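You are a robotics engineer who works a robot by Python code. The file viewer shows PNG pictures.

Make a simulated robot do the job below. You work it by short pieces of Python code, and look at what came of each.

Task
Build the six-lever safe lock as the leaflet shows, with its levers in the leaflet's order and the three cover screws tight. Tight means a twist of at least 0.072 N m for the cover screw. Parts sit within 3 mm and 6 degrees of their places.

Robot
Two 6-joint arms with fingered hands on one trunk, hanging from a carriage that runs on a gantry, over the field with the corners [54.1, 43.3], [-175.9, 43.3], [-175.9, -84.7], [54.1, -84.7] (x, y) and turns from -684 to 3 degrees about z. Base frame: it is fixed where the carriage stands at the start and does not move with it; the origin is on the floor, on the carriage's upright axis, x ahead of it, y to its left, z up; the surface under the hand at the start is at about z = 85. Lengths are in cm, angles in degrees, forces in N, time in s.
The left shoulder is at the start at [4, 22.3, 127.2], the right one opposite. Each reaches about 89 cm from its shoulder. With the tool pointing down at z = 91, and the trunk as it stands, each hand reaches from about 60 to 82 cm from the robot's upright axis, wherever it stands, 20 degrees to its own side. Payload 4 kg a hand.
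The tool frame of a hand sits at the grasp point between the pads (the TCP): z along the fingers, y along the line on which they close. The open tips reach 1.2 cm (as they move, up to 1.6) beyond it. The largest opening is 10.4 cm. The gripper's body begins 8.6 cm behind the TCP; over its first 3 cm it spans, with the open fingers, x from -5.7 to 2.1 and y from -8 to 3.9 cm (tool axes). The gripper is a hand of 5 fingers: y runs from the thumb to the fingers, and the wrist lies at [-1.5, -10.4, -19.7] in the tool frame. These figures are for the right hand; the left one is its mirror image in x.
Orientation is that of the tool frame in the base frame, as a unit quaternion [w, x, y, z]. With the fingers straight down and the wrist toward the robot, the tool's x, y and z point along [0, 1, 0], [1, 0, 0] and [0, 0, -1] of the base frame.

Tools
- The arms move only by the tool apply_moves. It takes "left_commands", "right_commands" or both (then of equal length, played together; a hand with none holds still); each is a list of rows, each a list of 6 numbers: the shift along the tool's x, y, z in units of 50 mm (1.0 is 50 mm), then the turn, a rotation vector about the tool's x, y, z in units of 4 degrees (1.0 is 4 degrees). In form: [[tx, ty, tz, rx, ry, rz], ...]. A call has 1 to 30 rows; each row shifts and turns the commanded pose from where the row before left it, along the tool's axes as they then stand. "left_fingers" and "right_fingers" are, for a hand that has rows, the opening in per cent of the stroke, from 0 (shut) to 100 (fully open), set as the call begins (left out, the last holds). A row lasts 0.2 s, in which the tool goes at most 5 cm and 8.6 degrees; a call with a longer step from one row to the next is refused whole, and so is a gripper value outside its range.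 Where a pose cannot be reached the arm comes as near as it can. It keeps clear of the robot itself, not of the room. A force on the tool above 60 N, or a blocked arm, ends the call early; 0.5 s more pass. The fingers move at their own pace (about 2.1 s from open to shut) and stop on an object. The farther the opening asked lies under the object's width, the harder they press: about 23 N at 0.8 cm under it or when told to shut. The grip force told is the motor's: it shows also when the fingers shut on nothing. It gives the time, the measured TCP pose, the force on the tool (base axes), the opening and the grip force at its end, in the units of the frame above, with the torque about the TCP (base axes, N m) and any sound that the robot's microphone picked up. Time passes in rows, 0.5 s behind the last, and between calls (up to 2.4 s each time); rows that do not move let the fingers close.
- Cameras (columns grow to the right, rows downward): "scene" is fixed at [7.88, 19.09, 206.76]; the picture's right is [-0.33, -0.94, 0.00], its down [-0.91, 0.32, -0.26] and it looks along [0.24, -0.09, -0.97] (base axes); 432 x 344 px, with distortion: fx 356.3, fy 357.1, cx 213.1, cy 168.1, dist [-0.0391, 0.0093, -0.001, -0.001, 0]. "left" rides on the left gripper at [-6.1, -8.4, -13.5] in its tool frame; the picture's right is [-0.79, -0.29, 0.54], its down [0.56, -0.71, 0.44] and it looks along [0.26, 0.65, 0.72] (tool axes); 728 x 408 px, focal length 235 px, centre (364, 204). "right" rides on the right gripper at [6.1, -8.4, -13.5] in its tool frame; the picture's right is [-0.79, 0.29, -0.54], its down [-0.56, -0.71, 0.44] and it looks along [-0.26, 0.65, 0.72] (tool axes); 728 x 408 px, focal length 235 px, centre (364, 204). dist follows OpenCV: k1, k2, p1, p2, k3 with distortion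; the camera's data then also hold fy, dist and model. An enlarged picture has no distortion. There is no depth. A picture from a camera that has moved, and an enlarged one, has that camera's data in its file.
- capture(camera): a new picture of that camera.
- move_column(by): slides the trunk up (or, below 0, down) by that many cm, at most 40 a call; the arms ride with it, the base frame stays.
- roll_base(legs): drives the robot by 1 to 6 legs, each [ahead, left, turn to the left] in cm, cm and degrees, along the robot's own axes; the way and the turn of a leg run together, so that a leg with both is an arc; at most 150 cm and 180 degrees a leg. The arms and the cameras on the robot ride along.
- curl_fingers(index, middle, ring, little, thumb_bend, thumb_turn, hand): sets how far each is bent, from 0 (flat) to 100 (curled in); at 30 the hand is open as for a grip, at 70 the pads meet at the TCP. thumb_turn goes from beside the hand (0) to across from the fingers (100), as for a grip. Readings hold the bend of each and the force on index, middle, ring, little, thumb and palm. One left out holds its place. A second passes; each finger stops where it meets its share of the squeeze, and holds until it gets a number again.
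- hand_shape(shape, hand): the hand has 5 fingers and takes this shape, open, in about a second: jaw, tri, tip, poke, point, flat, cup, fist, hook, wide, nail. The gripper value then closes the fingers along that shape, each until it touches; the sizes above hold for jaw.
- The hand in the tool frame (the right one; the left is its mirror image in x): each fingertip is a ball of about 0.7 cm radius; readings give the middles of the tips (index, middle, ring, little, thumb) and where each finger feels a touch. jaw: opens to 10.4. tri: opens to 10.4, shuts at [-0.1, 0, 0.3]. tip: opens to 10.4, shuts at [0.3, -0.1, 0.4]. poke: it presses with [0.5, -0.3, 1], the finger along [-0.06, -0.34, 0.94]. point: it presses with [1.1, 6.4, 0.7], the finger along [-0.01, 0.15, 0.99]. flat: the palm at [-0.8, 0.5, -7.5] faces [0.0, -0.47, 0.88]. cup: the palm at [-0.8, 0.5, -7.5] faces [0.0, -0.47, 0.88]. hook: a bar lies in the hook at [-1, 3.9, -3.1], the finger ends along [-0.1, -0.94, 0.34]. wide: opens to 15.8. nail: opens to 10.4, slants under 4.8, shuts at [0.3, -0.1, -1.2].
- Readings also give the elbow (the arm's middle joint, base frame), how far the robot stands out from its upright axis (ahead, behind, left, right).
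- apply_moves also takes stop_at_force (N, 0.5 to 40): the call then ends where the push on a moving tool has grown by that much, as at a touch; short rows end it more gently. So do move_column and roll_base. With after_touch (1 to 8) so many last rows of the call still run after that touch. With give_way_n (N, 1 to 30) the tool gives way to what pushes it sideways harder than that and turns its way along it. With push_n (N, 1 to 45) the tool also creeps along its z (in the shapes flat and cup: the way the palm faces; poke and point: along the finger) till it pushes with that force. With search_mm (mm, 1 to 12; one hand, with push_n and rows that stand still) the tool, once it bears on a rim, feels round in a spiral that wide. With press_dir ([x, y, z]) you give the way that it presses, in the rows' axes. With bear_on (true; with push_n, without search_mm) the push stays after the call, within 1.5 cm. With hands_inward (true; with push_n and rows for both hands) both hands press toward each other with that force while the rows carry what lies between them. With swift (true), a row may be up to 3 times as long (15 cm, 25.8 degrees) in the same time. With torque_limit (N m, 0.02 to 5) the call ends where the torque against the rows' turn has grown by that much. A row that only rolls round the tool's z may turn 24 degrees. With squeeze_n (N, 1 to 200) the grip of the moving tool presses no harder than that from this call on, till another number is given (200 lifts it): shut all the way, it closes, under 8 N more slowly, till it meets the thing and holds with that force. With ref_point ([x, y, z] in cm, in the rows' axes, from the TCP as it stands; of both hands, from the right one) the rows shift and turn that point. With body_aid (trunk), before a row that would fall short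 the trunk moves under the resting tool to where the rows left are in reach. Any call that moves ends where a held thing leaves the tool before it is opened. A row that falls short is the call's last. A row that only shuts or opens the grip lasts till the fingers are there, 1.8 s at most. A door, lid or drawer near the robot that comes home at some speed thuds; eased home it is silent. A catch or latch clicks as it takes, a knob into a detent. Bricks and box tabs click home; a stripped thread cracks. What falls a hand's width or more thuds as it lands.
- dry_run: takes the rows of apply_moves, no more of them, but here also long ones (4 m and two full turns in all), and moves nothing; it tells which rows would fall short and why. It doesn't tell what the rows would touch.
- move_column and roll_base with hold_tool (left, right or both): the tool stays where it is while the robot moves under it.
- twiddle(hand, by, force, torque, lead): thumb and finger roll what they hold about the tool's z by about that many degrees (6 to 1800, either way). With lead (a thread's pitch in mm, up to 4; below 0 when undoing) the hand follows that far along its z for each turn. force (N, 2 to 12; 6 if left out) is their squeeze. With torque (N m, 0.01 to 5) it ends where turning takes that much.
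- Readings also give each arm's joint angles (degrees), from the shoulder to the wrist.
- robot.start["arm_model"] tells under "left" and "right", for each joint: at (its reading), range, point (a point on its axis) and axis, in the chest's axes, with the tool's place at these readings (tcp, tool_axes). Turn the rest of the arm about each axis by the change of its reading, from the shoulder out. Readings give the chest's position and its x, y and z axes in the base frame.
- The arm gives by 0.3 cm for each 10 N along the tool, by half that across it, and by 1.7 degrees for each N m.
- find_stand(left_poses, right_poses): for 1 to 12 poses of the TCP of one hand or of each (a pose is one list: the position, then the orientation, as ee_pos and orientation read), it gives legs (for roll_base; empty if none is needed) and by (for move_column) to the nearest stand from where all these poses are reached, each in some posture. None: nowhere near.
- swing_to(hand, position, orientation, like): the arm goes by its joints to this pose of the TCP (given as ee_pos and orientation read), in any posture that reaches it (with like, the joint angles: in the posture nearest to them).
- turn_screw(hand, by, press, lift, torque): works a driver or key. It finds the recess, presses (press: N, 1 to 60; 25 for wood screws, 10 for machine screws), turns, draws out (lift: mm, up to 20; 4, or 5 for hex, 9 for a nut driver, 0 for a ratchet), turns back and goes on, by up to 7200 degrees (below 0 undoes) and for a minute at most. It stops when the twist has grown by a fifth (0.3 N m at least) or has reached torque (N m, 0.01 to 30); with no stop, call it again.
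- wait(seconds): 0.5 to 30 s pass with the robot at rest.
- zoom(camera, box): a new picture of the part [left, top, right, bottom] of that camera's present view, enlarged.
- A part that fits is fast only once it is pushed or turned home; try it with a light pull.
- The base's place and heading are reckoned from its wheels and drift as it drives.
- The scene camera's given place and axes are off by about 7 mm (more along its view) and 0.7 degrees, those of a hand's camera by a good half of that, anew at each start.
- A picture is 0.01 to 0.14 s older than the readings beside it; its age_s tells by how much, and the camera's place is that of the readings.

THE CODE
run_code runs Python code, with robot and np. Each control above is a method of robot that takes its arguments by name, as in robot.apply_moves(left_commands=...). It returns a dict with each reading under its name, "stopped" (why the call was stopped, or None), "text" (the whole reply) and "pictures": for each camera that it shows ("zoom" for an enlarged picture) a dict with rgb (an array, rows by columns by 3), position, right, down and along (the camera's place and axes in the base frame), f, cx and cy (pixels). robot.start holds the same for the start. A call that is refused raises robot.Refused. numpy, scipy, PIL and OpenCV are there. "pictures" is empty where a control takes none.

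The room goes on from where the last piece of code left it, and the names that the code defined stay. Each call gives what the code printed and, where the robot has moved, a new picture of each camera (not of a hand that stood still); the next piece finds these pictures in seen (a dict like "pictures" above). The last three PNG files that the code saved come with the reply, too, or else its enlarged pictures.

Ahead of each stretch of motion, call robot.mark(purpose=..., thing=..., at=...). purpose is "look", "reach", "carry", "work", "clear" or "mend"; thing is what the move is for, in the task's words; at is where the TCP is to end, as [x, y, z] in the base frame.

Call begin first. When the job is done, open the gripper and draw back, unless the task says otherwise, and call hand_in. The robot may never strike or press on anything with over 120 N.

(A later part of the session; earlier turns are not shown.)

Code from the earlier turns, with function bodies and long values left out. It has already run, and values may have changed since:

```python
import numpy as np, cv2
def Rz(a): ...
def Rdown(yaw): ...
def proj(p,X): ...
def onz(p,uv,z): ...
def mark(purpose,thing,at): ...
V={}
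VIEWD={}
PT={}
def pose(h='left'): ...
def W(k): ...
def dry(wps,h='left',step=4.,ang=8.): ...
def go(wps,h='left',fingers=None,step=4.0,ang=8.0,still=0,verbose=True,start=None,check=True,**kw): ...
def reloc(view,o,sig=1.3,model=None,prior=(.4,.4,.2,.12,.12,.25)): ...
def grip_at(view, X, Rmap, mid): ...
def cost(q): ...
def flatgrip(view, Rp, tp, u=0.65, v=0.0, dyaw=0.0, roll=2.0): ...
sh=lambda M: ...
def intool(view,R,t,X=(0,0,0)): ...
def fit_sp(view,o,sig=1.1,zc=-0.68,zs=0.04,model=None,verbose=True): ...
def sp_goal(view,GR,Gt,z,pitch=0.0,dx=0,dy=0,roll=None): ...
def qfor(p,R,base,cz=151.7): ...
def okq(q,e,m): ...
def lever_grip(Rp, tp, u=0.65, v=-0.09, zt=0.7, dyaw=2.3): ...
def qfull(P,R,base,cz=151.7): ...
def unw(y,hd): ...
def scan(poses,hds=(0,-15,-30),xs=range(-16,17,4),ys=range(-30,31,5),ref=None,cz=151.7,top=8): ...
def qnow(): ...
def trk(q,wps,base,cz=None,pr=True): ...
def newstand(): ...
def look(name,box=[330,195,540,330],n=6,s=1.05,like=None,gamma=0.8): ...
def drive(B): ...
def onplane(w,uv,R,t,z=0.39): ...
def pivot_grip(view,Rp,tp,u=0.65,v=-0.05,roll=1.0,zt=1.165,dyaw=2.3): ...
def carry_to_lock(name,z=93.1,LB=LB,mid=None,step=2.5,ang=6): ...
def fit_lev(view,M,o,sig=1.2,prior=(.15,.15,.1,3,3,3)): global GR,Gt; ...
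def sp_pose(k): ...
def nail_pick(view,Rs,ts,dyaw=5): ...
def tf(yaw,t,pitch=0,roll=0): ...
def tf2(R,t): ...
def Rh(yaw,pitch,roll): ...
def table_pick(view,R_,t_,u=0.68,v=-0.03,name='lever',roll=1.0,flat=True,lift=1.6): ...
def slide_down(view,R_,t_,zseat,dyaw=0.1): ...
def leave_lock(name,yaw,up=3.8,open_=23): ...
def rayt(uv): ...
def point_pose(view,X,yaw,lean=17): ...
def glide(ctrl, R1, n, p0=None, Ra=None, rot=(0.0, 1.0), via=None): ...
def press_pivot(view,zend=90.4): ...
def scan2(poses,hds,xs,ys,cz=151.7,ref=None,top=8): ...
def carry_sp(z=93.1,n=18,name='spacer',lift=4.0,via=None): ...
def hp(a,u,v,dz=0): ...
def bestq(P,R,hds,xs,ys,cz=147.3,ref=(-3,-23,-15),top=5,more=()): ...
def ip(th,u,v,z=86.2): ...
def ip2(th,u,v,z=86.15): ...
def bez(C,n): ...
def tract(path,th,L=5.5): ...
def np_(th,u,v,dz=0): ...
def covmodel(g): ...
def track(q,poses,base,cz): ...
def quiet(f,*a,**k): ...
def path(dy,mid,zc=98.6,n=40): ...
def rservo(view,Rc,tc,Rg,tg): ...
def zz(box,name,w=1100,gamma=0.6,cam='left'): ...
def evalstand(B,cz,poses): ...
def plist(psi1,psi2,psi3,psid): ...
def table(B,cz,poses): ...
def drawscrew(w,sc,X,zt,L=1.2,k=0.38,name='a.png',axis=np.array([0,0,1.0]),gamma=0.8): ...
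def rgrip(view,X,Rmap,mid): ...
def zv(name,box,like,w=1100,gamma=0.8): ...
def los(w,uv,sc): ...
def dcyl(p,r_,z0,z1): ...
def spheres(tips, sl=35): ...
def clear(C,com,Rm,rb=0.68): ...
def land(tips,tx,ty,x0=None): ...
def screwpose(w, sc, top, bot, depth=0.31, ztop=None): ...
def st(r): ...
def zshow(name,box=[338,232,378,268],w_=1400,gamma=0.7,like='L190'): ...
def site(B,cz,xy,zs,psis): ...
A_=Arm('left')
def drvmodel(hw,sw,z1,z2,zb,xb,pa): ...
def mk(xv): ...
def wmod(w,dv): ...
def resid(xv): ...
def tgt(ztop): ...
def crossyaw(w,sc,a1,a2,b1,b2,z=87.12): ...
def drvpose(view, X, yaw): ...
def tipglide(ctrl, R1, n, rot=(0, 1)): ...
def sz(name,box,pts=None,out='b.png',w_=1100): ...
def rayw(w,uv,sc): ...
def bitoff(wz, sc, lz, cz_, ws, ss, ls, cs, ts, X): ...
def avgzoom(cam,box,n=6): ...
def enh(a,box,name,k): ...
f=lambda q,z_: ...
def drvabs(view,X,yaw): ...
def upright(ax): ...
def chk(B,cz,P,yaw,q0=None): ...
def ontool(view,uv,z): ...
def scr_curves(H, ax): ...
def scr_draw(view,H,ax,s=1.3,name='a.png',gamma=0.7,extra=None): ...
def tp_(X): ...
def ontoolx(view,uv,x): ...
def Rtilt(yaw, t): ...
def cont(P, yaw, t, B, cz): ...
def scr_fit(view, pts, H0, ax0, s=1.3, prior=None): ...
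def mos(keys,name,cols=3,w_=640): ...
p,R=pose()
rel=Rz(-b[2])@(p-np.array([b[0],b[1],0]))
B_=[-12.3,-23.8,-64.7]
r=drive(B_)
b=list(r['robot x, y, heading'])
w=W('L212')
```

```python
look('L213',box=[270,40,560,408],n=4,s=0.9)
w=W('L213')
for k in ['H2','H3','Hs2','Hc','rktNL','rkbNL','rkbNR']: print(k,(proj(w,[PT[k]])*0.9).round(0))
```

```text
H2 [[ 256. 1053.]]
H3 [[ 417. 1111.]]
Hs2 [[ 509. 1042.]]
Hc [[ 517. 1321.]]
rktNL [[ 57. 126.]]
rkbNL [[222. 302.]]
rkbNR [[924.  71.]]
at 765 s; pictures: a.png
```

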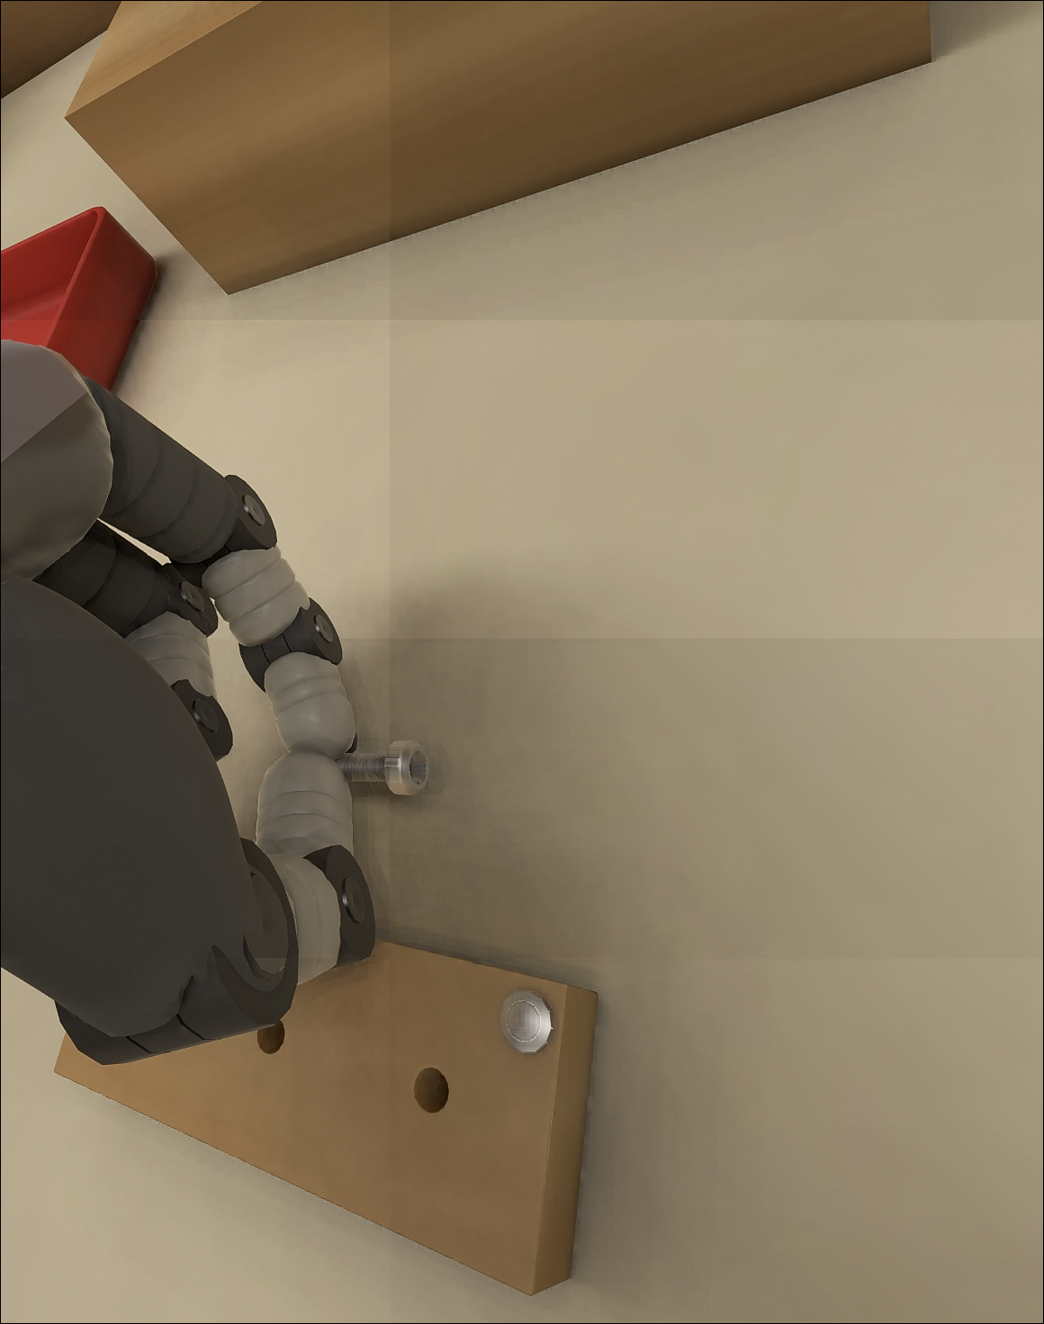

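```python
o={'H2':(271,1036),'H3':(431,1090),'Hs2':(526,1021),'Hc':(531,1296),'rktNL':(64,117),'rkbNL':(228,294),'rkbNR':(931,61)}
reloc('L213',{k:np.array(v)/0.9 for k,v in o.items()},prior=(0.8,0.8,0.3,0.12,0.12,0.6))
w=W('L213'); VIEWD['L212']=VIEWD['L213'].copy()
for nm,t_,b_ in (('NR',(531,1296),(570,1277)),('FR',(566,984),(598,993))):
    Bt=onz(w,np.array(b_)/0.9,85.47)[0]
    zs=np.linspace(86,87.5,151); e=[np.linalg.norm(proj(w,[[Bt[0],Bt[1],z_]])[0]*0.9-t_) for z_ in zs]; print(nm,Bt,zs[np.argmin(e)]-85.47,min(e), onz(w,np.array(t_)/0.9,86.8))
print(onz(w,np.array([378,939])/0.9,86.8),onz(w,np.array([54,1072])/0.9,86.8), w['tp'])
print(np.linalg.norm(onz(w,np.array([431,1067])/0.9,86.8)-onz(w,np.array([431,1113])/0.9,86.8)))
sc=zshow('Z37',[345,235,399,265],like='L213',w_=1000)
```

```text
reloc L213 [-0.295  0.133  0.065 -0.087  0.073 -0.011] px [1.6 0.8 2.8 2.6 0.7 0.7 0.5]
NR [ 34.694 -48.315  85.47 ] 1.4099999999999966 1.6238544736750813 [[ 34.662 -48.298  86.8  ]]
FR [ 38.222 -48.325  85.47 ] 1.3799999999999955 0.05069969081580366 [[ 38.223 -48.308  86.8  ]]
[[ 38.243 -45.203  86.8  ]] [[ 34.695 -38.792  86.8  ]] [ 40.916 -43.08   85.962]
0.5662897831641642
at 765 s; pictures: a.png
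```

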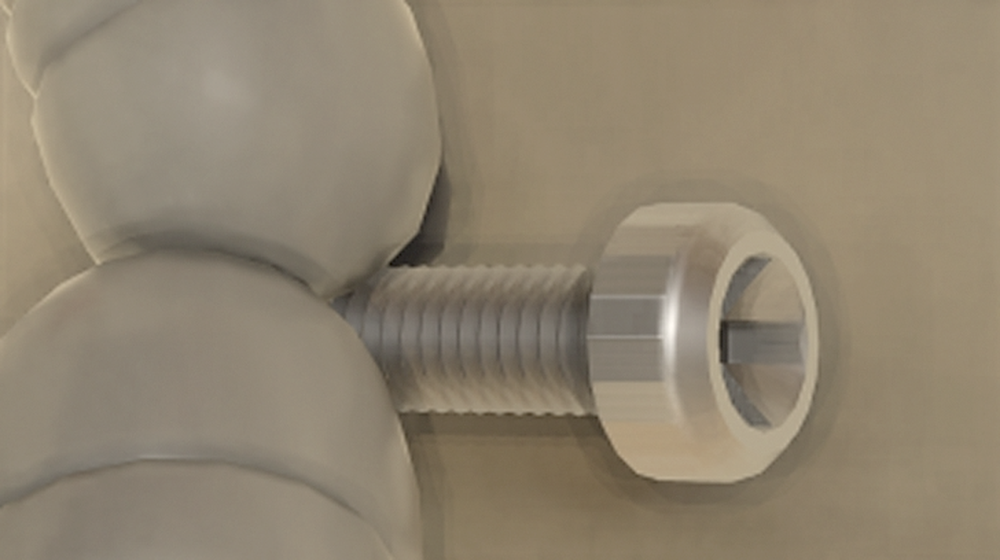

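```python
FT=np.array([-0.44,-0.29,-0.87])
Pg,Rg=rgrip('L213',np.array([40.3,-43.6,85.47+0.33]),Rdown(59),FT); p,R=pose(); print(Pg,p)
wps=glide([Pg+[0,0,0.9],Pg+[0,0,0.45]],Rg,5)+[(Pg,Rg,0.25)]
trk(qnow(),wps,b)
r=go(wps,stop_at_force=2.5); st(r)
look('L214',box=[320,215,440,345],n=8,s=1.0,like='L213',gamma=0.7)
```

```text
[ 40.368 -43.257  84.864] [ 41.211 -43.214  85.897]
q [ 15.   3.  56. -28. -93. 127.] margin 21 J2min 2 err 0.00 ymax -18 maxstep 5
t=766.7 stop=stopped in row 7 (left hand): the force on the tool changed by as much as was asked; the commanded pose now lies on the row's line, as far along as the tool got pos=[40.17, -43.39, 85.43] ypr=[58.9 -0.1 -0.2] F=[-0.5, 0.2, 1.5] open=0.01 grip=1.7
  | left_touch: [[-0.57, -0.35, -0.79], -, -, -, [0.33, -2.94, -1.06]]
  | stops so far: 1
  | stopped in row 7 (left hand): the force on the tool changed by as much as was asked; the commanded pose now lies on the row's line, as far along as the tool got
[[-0.57, 0.38, -1.24], [1.06, -0.37, -4.98]] [0.01, -0.85, -1.28] [0.9, 0.0, 0.0, 0.0, 2.5, 0.0] [[-0.57, -0.35, -0.79], None, None, None, [0.33, -2.94, -1.06]] [76.0, 95.0, 97.0, 98.0, 53.0, 100.0]
at 767 s; pictures: scene, left, a.png
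```

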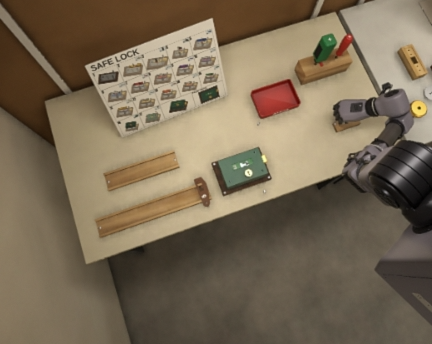

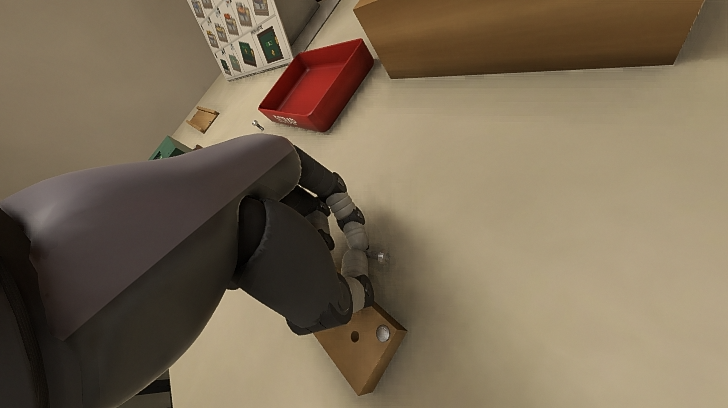

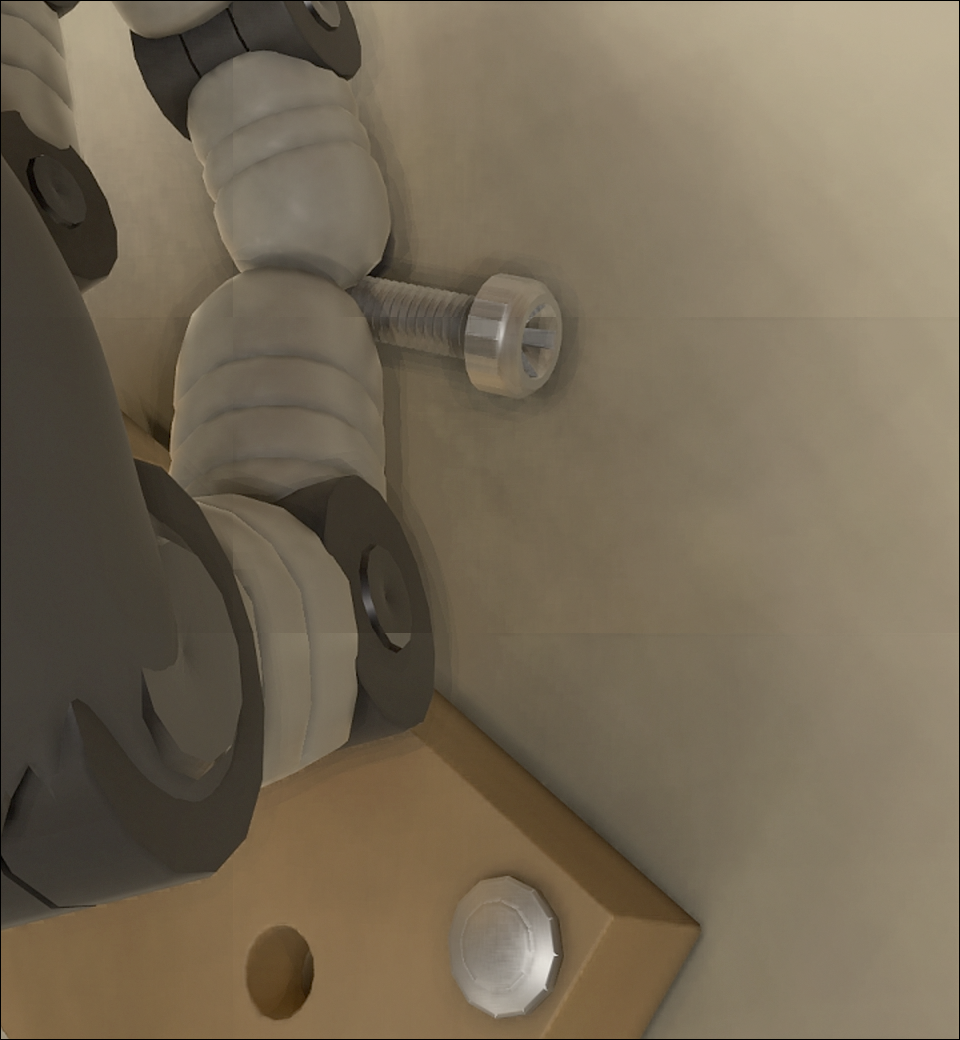

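```python
reloc('L214',{'H3':(280,972),'Hs2':(503,943)}) if False else None
w=W('L214'); H0=w['tp']+w['tR']@ontool('L214',np.array([540,341]),-0.8); a0=w['tR']@np.array([0.8,0.6,0.0]); a0/=np.linalg.norm(a0)
Hh,ah=scr_fit('L214',{0:[(541,305),(524,325),(523,360),(534,378),(553,355),(555,320)],3:[(495,277),(470,305),(466,360),(485,392)],2:[(530,280),(520,398)],'sh':[(380,278),(470,294),(385,345),(465,358)]},H0,a0,s=1.0)
scr_draw('L214',Hh,ah,s=1.0); print(Hh,ah,Hh+1.65*ah,w['tp'])
print(proj(w,[PT['H3'],[38.22,-48.32,85.47],[38.22,-48.32,86.85]]))
```

```text
rms 1.6 in tool [-1.75 -1.27 -0.42] [ 0.77  0.64 -0.03]
[ 40.761 -45.162  85.732] [-0.33   0.943  0.034] [ 40.217 -43.605  85.788] [ 39.93  -43.17   85.306]
[[277.618 954.626]
 [701.286 907.875]
 [610.394 894.812]]
at 767 s; pictures: a.png
```

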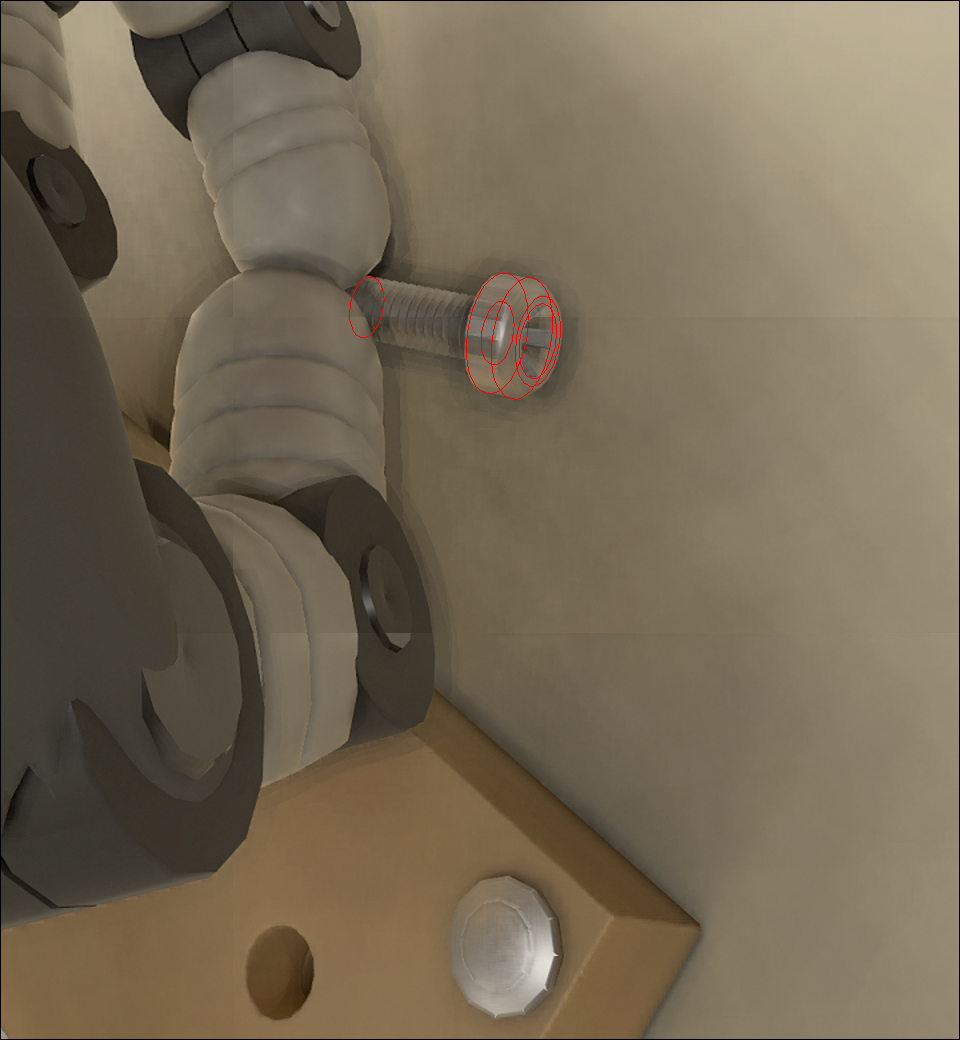

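```python
reloc('L214',{'H3':(280,972),'Hs2':(503,943)},prior=(0.3,0.3,0.1,0.05,0.05,0.1))
w=W('L214'); print(w['tp'])
for P,yaw in (((36.9,-49.4,84.9),40),((37.0,-49.4,84.9),45)):
    q=chk(b,147,P,yaw); print(P,yaw,None if q is None else (q.round(0),round(A_.margin(q))))
for B_ in (b,[-14,-35,-55],[-16,-45,-45],[-18,-50,-40],[-20,-55,-35]):
    out=[]
    for P,yaw in (((37,-46.3,86.6),90),((37,-44,88.3),90),((37,-46.3,86.6),75),((37.2,-48.8,86),20),((37.2,-48.8,86),90)):
        q=chk(B_,147,P,yaw); out.append('--' if q is None else str(q.round(0).astype(int).tolist()))
    print(B_,out)
```

```text
reloc L214 [-0.254  0.259  0.008 -0.001 -0.001  0.017] px [0.7 0.6]
[ 39.971 -43.044  85.25 ]
(36.9, -49.4, 84.9) 40 (array([ 15.,  -4.,  54., -39., -84., 116.]), 19)
(37.0, -49.4, 84.9) 45 (array([ 17.,  -4.,  52., -38., -86., 120.]), 19)
[-12.5, -23.7, -65.0] ['[25, 1, 47, -15, -106, 154]', '[19, 2, 59, -14, -111, 152]', '[21, -1, 52, -24, -102, 141]', '[7, -3, 67, -42, -75, 97]', '[32, 0, 34, -15, -100, 157]']
[-14, -35, -55] ['[16, 0, 59, -21, -106, 145]', '[12, 2, 68, -20, -110, 142]', '[12, -2, 64, -29, -101, 132]', '[-1, -4, 77, -42, -70, 88]', '[21, -1, 51, -22, -103, 147]']
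[-16, -45, -45] ['[13, 0, 62, -26, -102, 135]', '[10, 2, 70, -24, -106, 133]', '[9, -1, 67, -32, -96, 123]', '[-4, -2, 80, -39, -64, 79]', '[17, -2, 56, -27, -100, 137]']
[-18, -50, -40] ['[15, 2, 60, -27, -99, 131]', '[11, 4, 68, -25, -102, 128]', '[10, 1, 66, -33, -93, 118]', '[-4, 1, 80, -35, -61, 74]', '[18, 0, 54, -28, -97, 133]']
[-20, -55, -35] ['[17, 3, 56, -27, -95, 127]', '[14, 5, 64, -26, -98, 124]', '[12, 2, 63, -32, -89, 114]', '[-2, 4, 78, -32, -58, 69]', '[21, 1, 50, -29, -93, 129]']
at 767 s; pictures: none, as the robot has not moved
```

```python
mark('mend','screw',[37.4,-49.9,84.9])
Pg,Rg=rgrip('L214',np.array([37.25,-50.15,85.47+0.35]),Rdown(43),FT); p,R=pose(); print(Pg,p)
wps=glide([p+[0.4,-1,1.6],np.array([40.3,-51.5,86.3]),Pg+[0.3,-0.5,0.9],Pg+[0,0,0.35]],Rg,8)
for w_ in wps: print(w_[0].round(2))
r=go(wps); r=go([(Pg,Rg,0.2)],stop_at_force=2); st(r)
look('L215',box=[300,190,440,320],n=8,s=1.0,like='L214',gamma=0.7)
```

```text
[ 37.414 -49.889  84.942] [ 40.225 -43.303  85.242]
[ 40.31 -43.69  85.6 ]
[ 40.34 -44.91  86.03]
[ 40.13 -46.88  86.25]
[ 39.55 -48.81  86.19]
[ 38.73 -49.94  85.96]
[ 37.97 -50.18  85.67]
[ 37.54 -50.02  85.43]
[ 37.41 -49.89  85.29]
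t=768.9 stop=None pos=[37.33, -50.09, 85.22] ypr=[43.1  0.   0.1] F=[-0.3, -0.1, 0.4] open=0.01 grip=1.8
  | stops so far: 1
t=769.9 stop=None pos=[37.39, -49.94, 84.85] ypr=[43.1  0.   0.1] F=[0.5, 0.2, 0.1] open=0.01 grip=1.5
  | stops so far: 1
[[-0.6, 0.27, -1.2], [1.06, -0.37, -4.98]] [-0.11, -0.92, -1.35] [0.0, 0.0, 0.0, 0.1, 0.1, 0.0] None [76.0, 95.0, 97.0, 98.0, 54.0, 100.0]
at 770 s; pictures: scene, left, a.png
```

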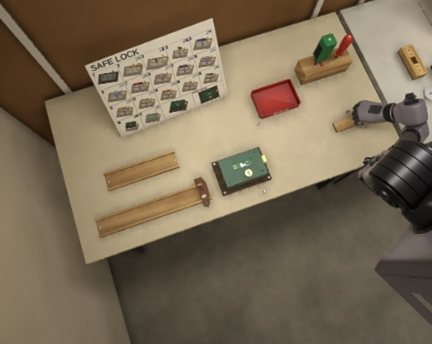

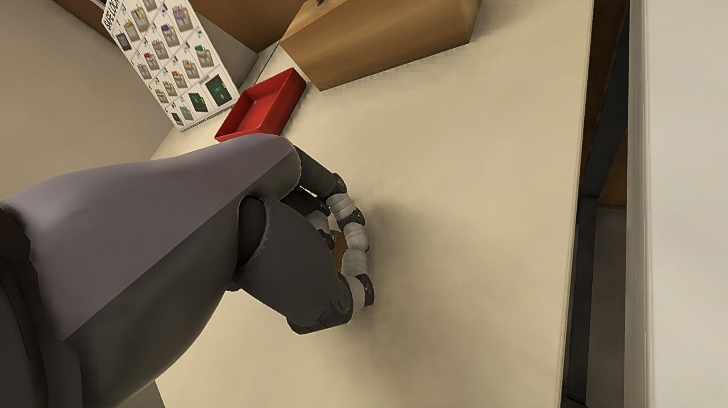

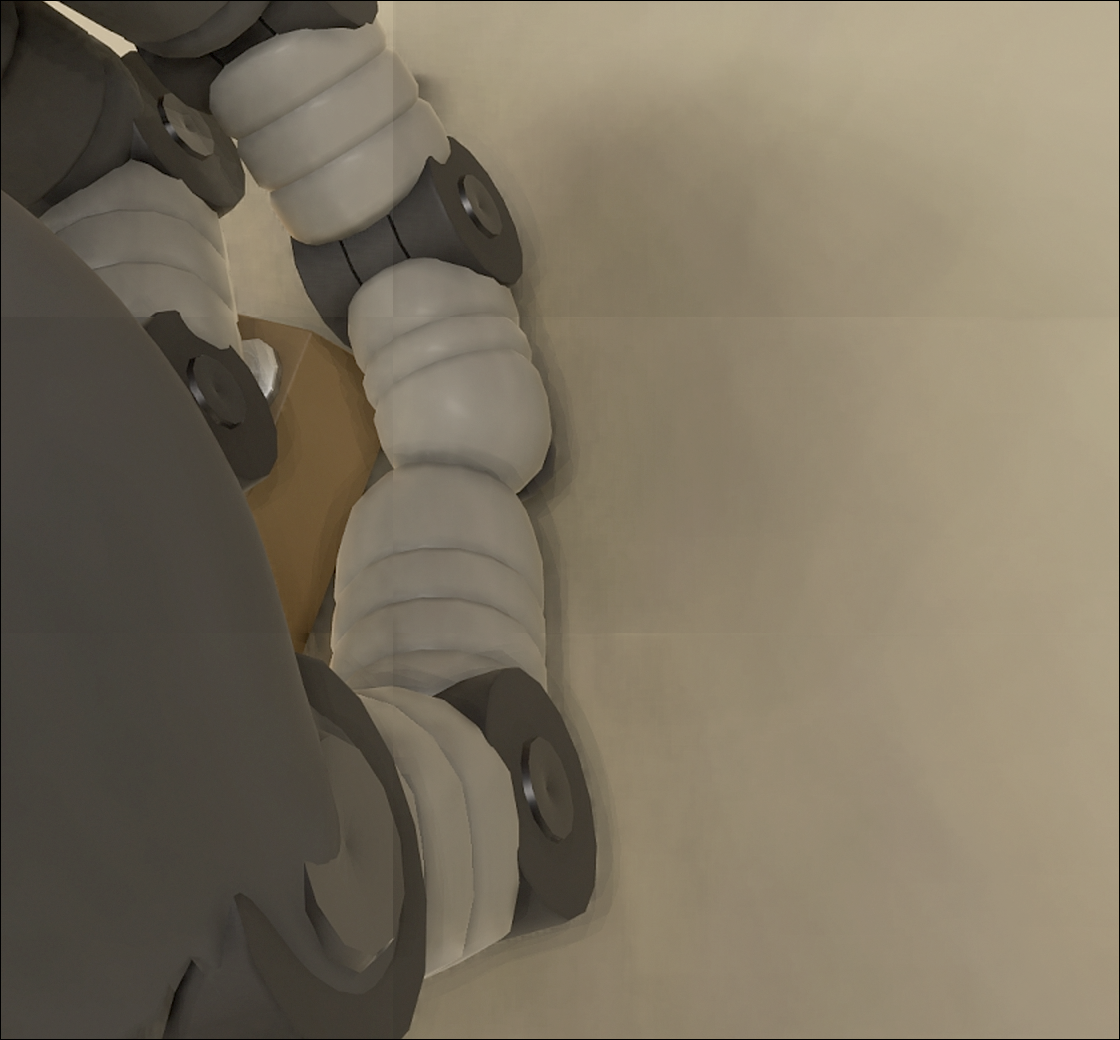

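```python
ss=sz('S66',[322,98,382,146],pts=[PT['H1']],w_=1100)
sc=zshow('Z38',[325,185,379,215],like='L214',w_=1000)
```

```text
at 770 s; pictures: b.png, a.png
```

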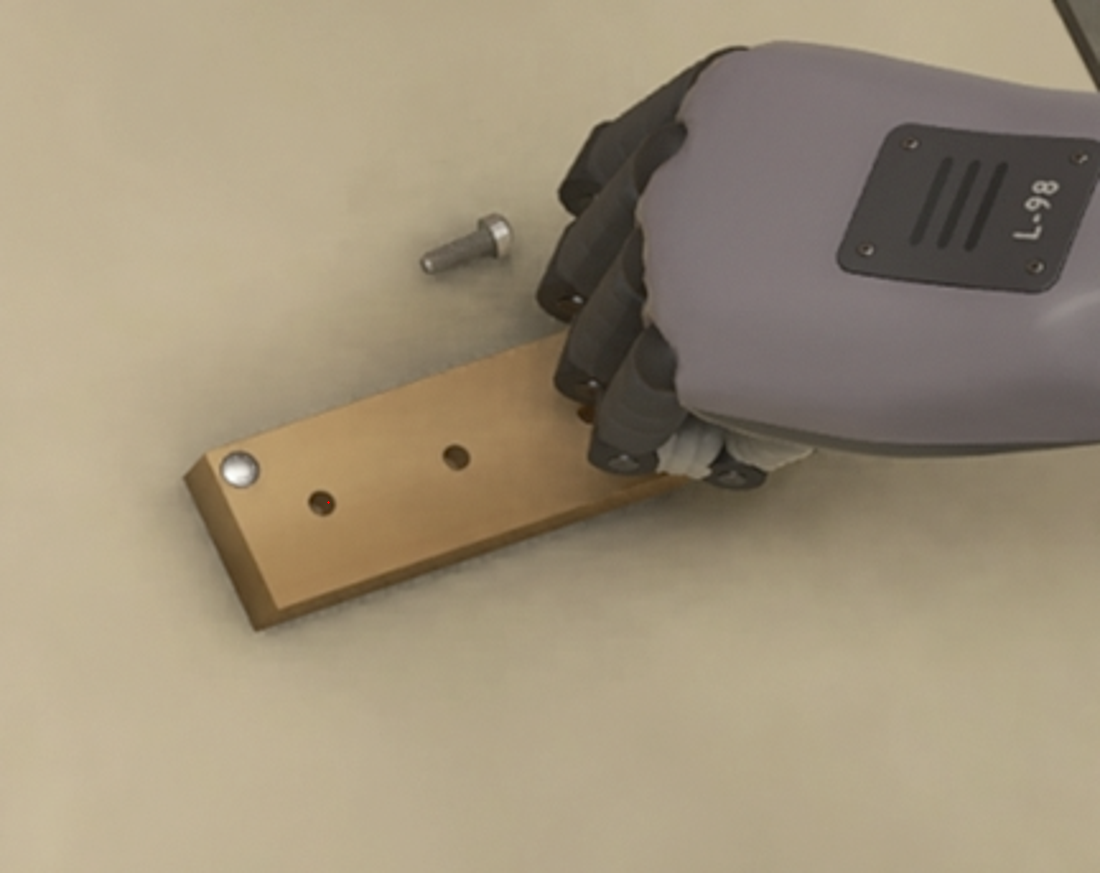

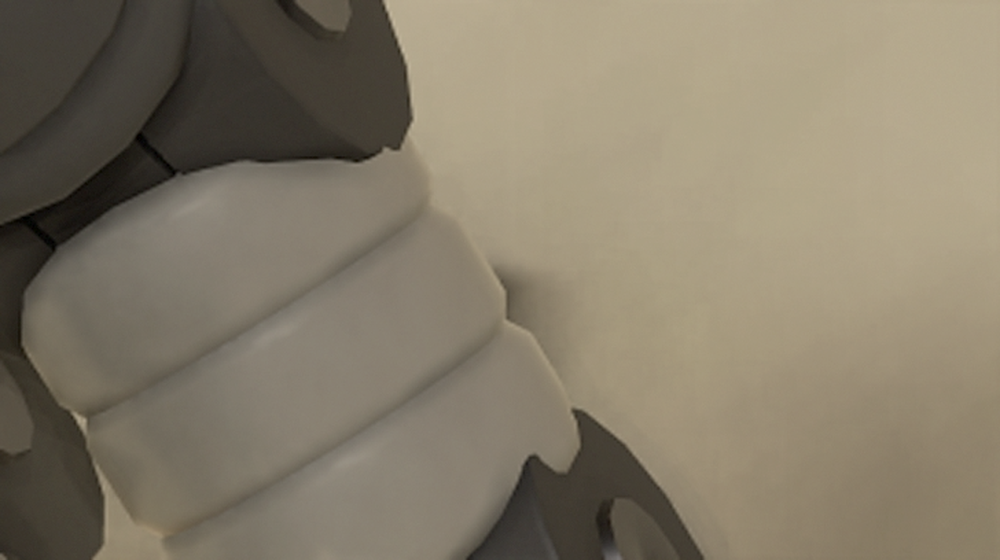

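```python
ws=W('S66'); d0=proj(ws,[PT['H1'],PT['H2']])*ss-np.array([[321,503],[456,457]]); print(d0); d0=d0.mean(0)
Hc_=onz(ws,(np.array([497,235])+d0)/ss,85.97)[0]; Ft_=onz(ws,(np.array([428,264])+d0)/ss,85.72)[0]; print(Hc_,Ft_,np.linalg.norm(Hc_-Ft_),np.degrees(np.arctan2(*(Ft_-Hc_)[[1,0]])))
mos(['L94','L96','L97','L99'],'a.png',2,700)
```

```text
[[ 7.091 -0.089]
 [ 6.193 -0.22 ]]
[ 40.792 -46.87   85.97 ] [ 40.752 -45.392  85.72 ] 1.4998095220202452 91.52908408660731
at 770 s; pictures: a.png
```

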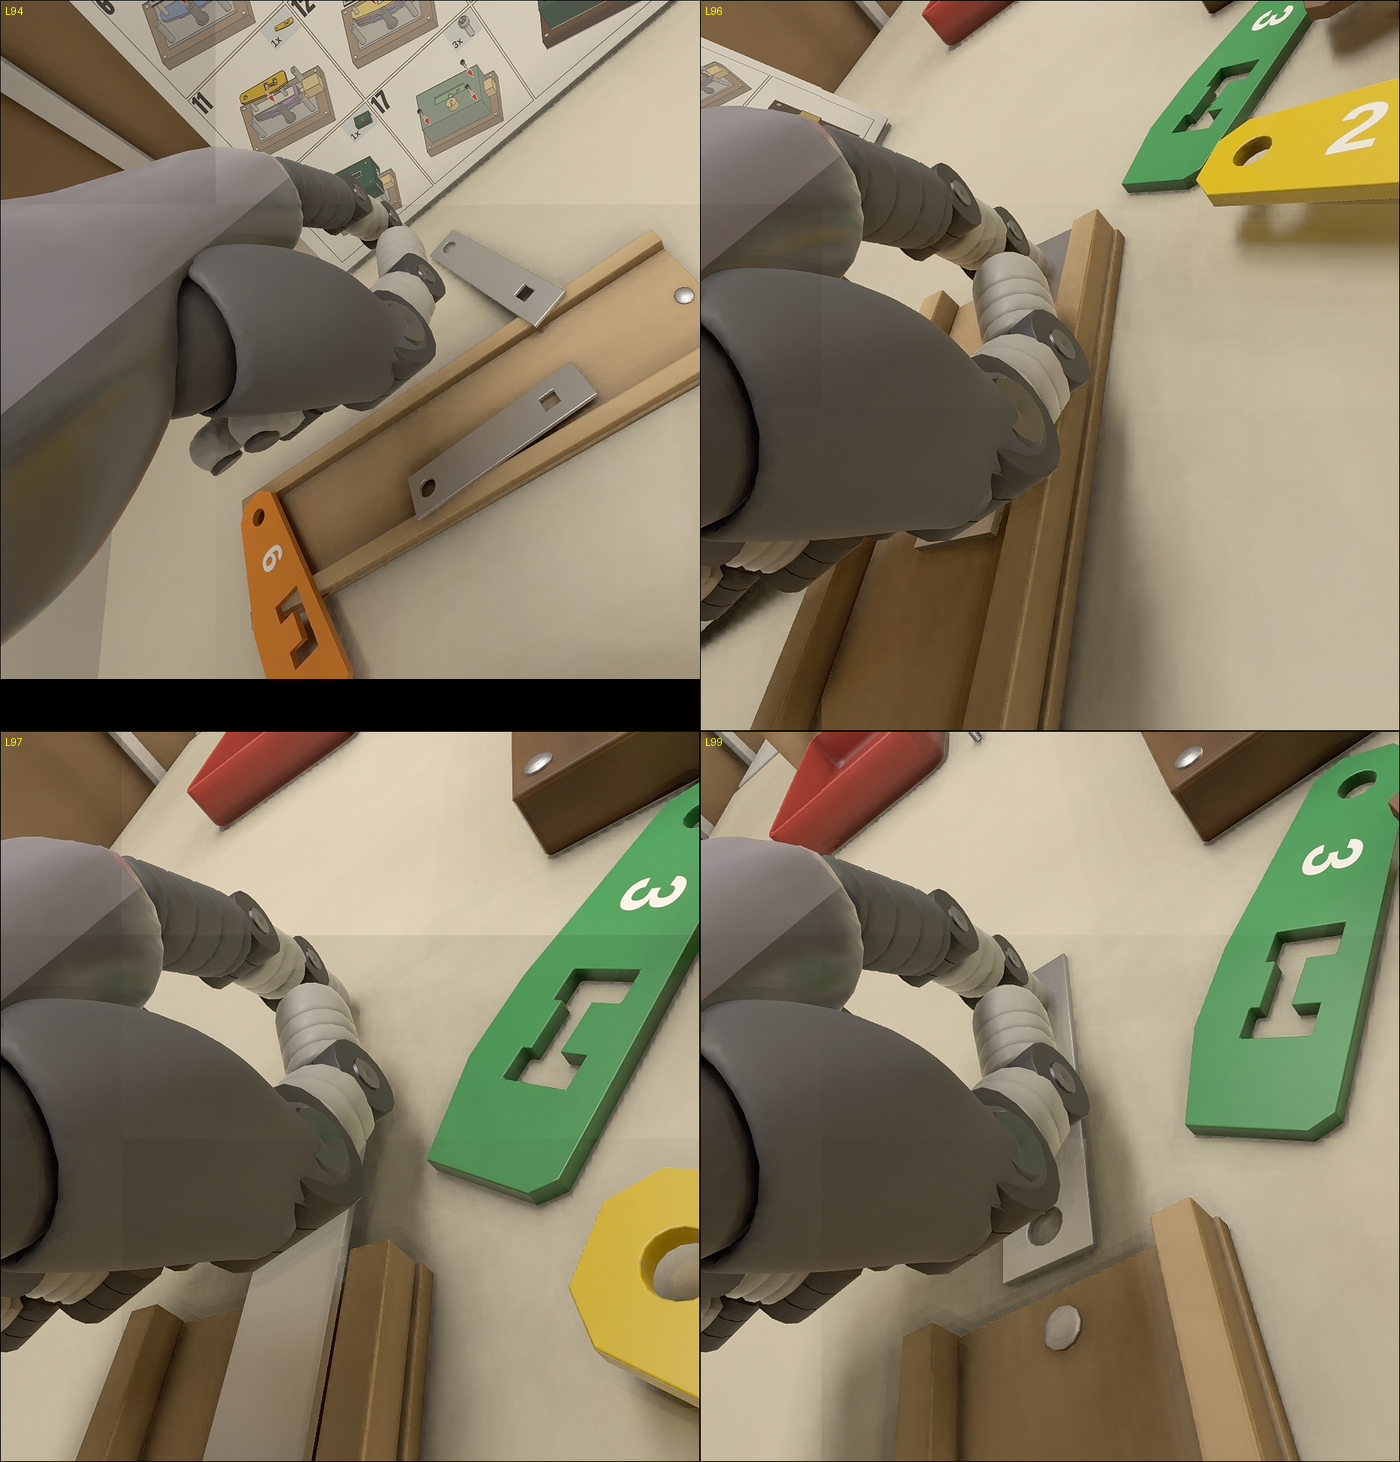

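```python
p,R=pose()
for P in ((33.5,-45.8,86.7),(38.5,-43,86.7),(32.8,-43,88.3)):
    wps=glide([p+[0,0,5],np.array(P)+[0,0,4],np.array(P)],Rdown(0),10); trk(qnow(),wps,b); print(dry(wps)['text'][:260])
```

```text
q [ -6.  -5.  83. -43. -65.  78.] margin 17 J2min -6 err 0.00 ymax -18 maxstep 6
every row is in reach
left fingertips at the last pose, as now bent (base frame): [[33.7, -46.4, 87.9], [33.1, -44.8, 91.7], [32.8, -43.2, 92.5], [32.5, -41.6, 93.2], [32.6, -45.9, 88.0]]
q [ -7.   3.  84. -34. -65.  77.] margin 19 J2min -4 err 0.00 ymax -16 maxstep 6
every row is in reach
left fingertips at the last pose, as now bent (base frame): [[38.7, -43.6, 87.9], [38.1, -42.0, 91.7], [37.8, -40.4, 92.5], [37.5, -38.8, 93.2], [37.6, -43.1, 88.0]]
q [-11.  -5.  91. -41. -67.  76.] margin 17 J2min -6 err 0.00 ymax -16 maxstep 8
every row is in reach
left fingertips at the last pose, as now bent (base frame): [[33.0, -43.6, 89.5], [32.4, -42.0, 93.3], [32.1, -40.4, 94.1], [31.8, -38.8, 94.8], [31.9, -43.1, 89.6]]
at 770 s; pictures: scene
```

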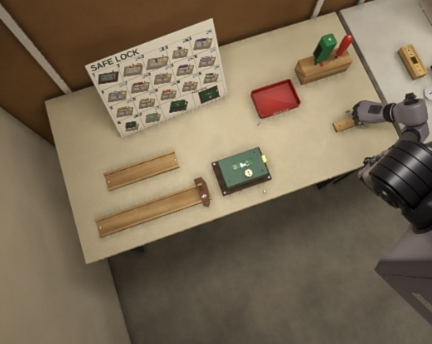

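```python
IX=np.array([-1.2,5.7,-0.02])
mark('mend','screw',[33.8,-45.8,86.5])
Pg,Rg=grip_at('L214',np.array([39.35,-46.95,85.47+0.92]),Rdown(0),IX); p,R=pose(); print(Pg)
wps=glide([p+[0,0,5.5],Pg+[0.5,-0.5,4.2],Pg+[0,0,1.9]],Rg,11,rot=(0.15,0.95))
r=go(wps,fingers=100,squeeze_n=2,still=1); st(r)
look('L216',box=[320,160,440,290],n=8,s=1.0,like='L214',gamma=0.7)
w=W('L216'); print(proj(w,[PT['H3'],PT['Hs2'],PT['H2'],[38.22,-48.32,86.85],[38.22,-48.32,85.47],Hc_]))
```

```text
[ 33.903 -46.007  86.362]
t=772.5 stop=None pos=[33.97, -46.01, 88.36] ypr=[-0.2 -0.2 -0.2] F=[0.4, 0.3, 0.5] open=9.5 grip=0.1
  | stops so far: 1
[[-1.13, 5.77, 0.3], [0.97, -0.37, -4.72]] [0.05, -5.87, 0.24] [0.0, 0.1, 0.0, 0.1, 0.0, 0.0] None [30.0, 93.0, 95.0, 96.0, 35.0, 97.0]
[[417.919 551.025]
 [475.218 392.904]
 [189.137 699.572]
 [498.682 328.37 ]
 [559.259 384.852]
 [363.344 279.656]]
at 774 s; pictures: scene, left, a.png
```

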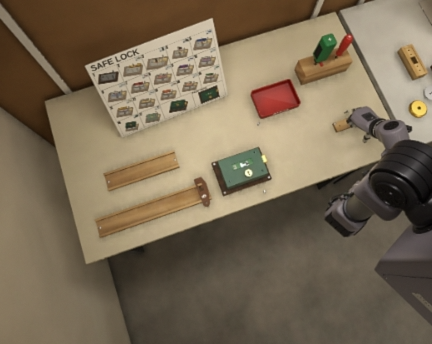

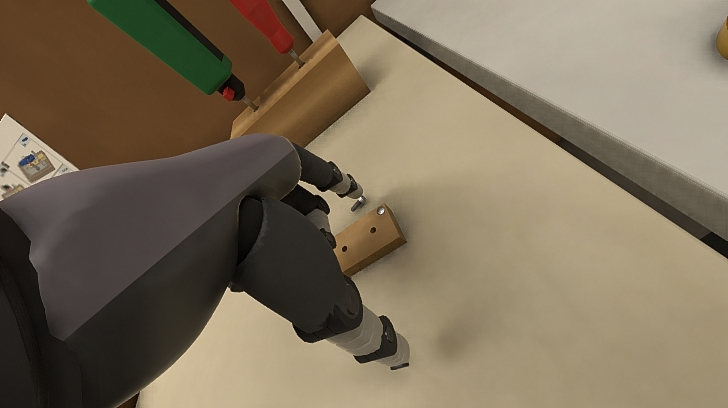

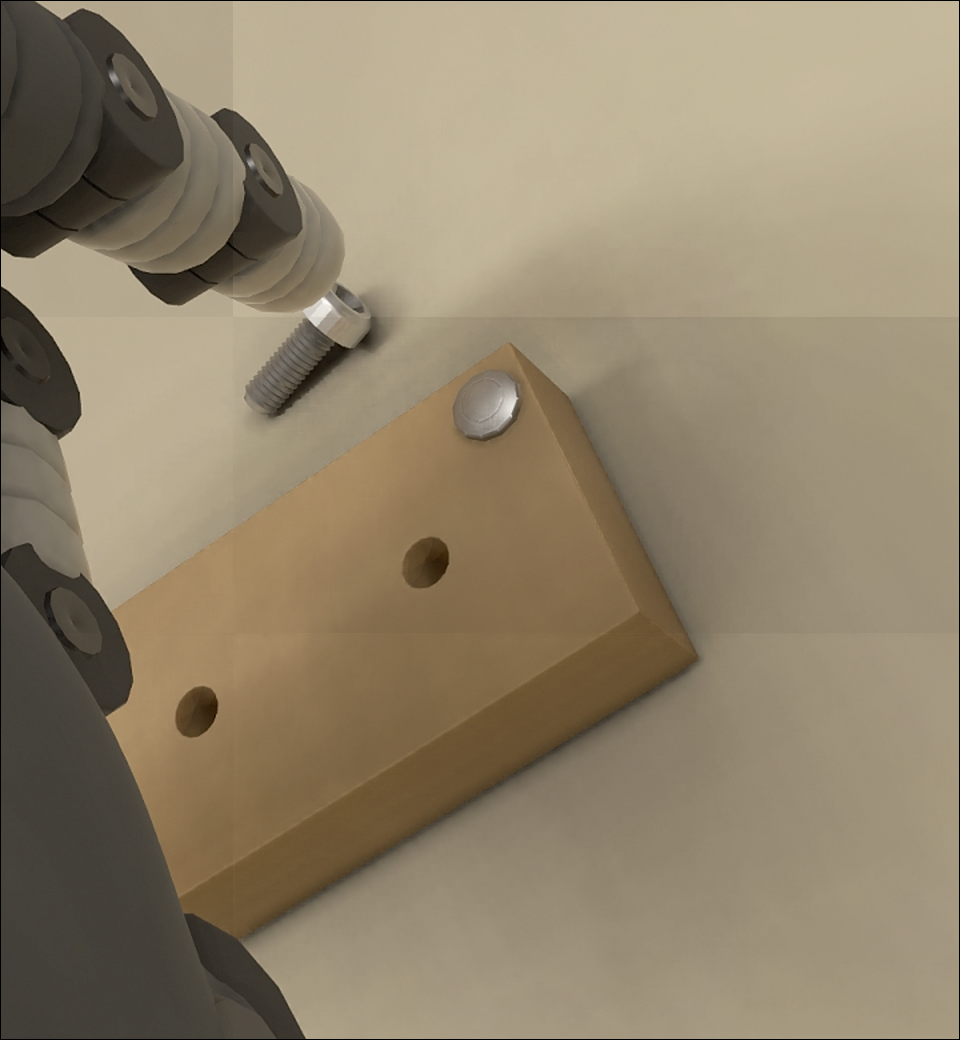

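```python
PT['HFRt']=np.array([38.22,-48.32,86.83]); PT['HNRt']=np.array([34.68,-48.31,86.83]); PT['HNRb']=np.array([34.68,-48.31,85.47]); PT['HFRb']=np.array([38.22,-48.32,85.47])
for k in ('H1','H2','H3'): PT[k][2]=86.83
reloc('L216',{'H3':(426,562),'H2':(196,712),'Hs2':(487,403),'HFRt':(511,342),'HNRt':(639,611),'HNRb':(698,658),'HFRb':(569,398)},prior=(0.4,0.4,0.2,0.1,0.1,0.25))
w=W('L216'); print(w['tp'])
def lying(view,hpx,fpx,s=1.0):
    # hpx: middle of the head's band, fpx: middle of the foot's end
    w=W(view); Hc=onz(w,np.array(hpx)/s,85.47+0.485)[0]; F=onz(w,np.array(fpx)/s,85.47+0.246)[0]
    d=F-Hc; L=np.linalg.norm(d); print('head',Hc.round(2),'foot',F.round(2),'len %.2f az %.1f'%(L,np.degrees(np.arctan2(d[1],d[0])))); return Hc,F,d/L
Hc_,Ft_,ax_=lying('L216',(338,318),(264,397))
scr_draw('L216',Hc_-0.255*ax_,ax_,s=1.0)
print(proj(w,[w['tp']+w['tR']@IX]), w['tp']+w['tR']@IX)
```

```text
reloc L216 [-0.081  0.286  0.048 -0.049 -0.018  0.185] px [0.9 0.7 2.5 1.1 0.8 0.8 1.7]
[ 33.909 -45.743  88.472]
head [ 40.75 -46.33  85.96] foot [ 40.61 -44.97  85.72] len 1.38 az 96.0
[[281.391 247.597]] [ 39.606 -46.954  88.539]
at 774 s; pictures: a.png
```

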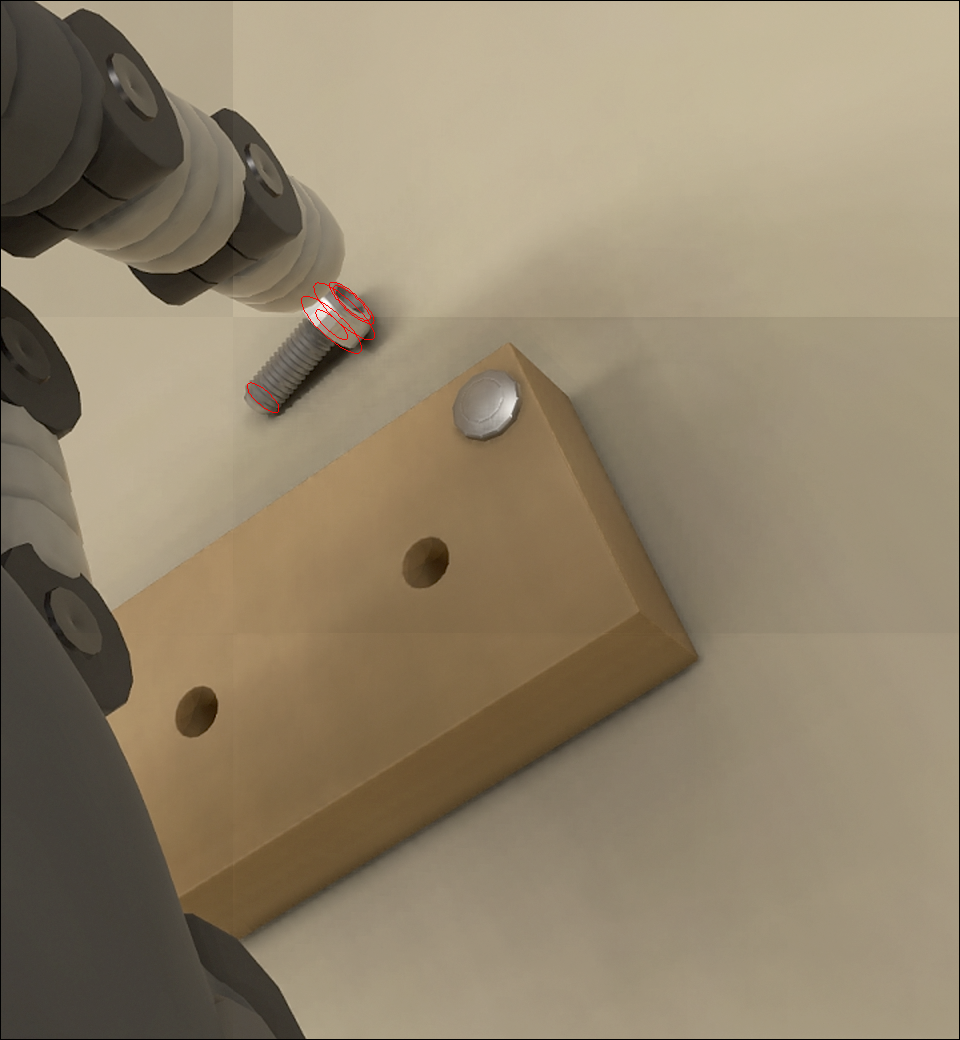

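```python
R0_=Rdown(0)
def ixp(view,X): return rgrip(view,np.array(X,float),R0_,IX)
zf=85.47+0.95
pts=[(39.3,-46.5,zf+1.2),(39.28,-46.48,zf+0.4),(39.35,-46.45,zf),(39.66,-46.45,zf),(40.0,-46.5,zf),(40.4,-46.53,zf),(40.83,-46.53,zf),(41.2,-46.46,zf),(41.58,-46.34,zf),(41.94,-46.17,zf)]
wps=[(*ixp('L216',X),5.0) for X in pts]
r=go(wps[:3],stop_at_force=2.5); st(r)
if not r['stopped']:
    r=go(wps[3:],still=1); st(r)
look('L217',box=[320,160,440,290],n=8,s=1.0,like='L216',gamma=0.7)
w=W('L217'); print(w['tp']+w['tR']@IX); print(proj(w,[PT[k] for k in ('H3','H2','HFRt')]))
```

```text
t=777.2 stop=None pos=[33.76, -45.59, 86.15] ypr=[-0.3  0.2 -0.1] F=[-0.1, -0.4, 0.5] open=9.5 grip=0.0
  | stops so far: 1
[[-1.13, 5.77, 0.3], [0.97, -0.37, -4.72]] [0.05, -5.87, 0.24] [0.1, 0.0, 0.0, 0.0, 0.1, 0.0] None [30.0, 93.0, 95.0, 96.0, 35.0, 97.0]
t=779.0 stop=None pos=[36.36, -45.37, 86.24] ypr=[-0.3  0.2 -0.1] F=[-0.6, -0.4, -0.6] open=9.5 grip=0.1
  | stops so far: 1
[[-1.13, 5.77, 0.3], [0.97, -0.37, -4.72]] [0.05, -5.87, 0.24] [0.0, 0.1, 0.1, 0.1, 0.1, 0.0] None [30.0, 93.0, 95.0, 96.0, 35.0, 97.0]
[ 42.018 -46.179  86.243]
[[452.328 642.474]
 [174.675 818.329]
 [551.947 370.425]]
at 780 s; pictures: scene, left, a.png
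```

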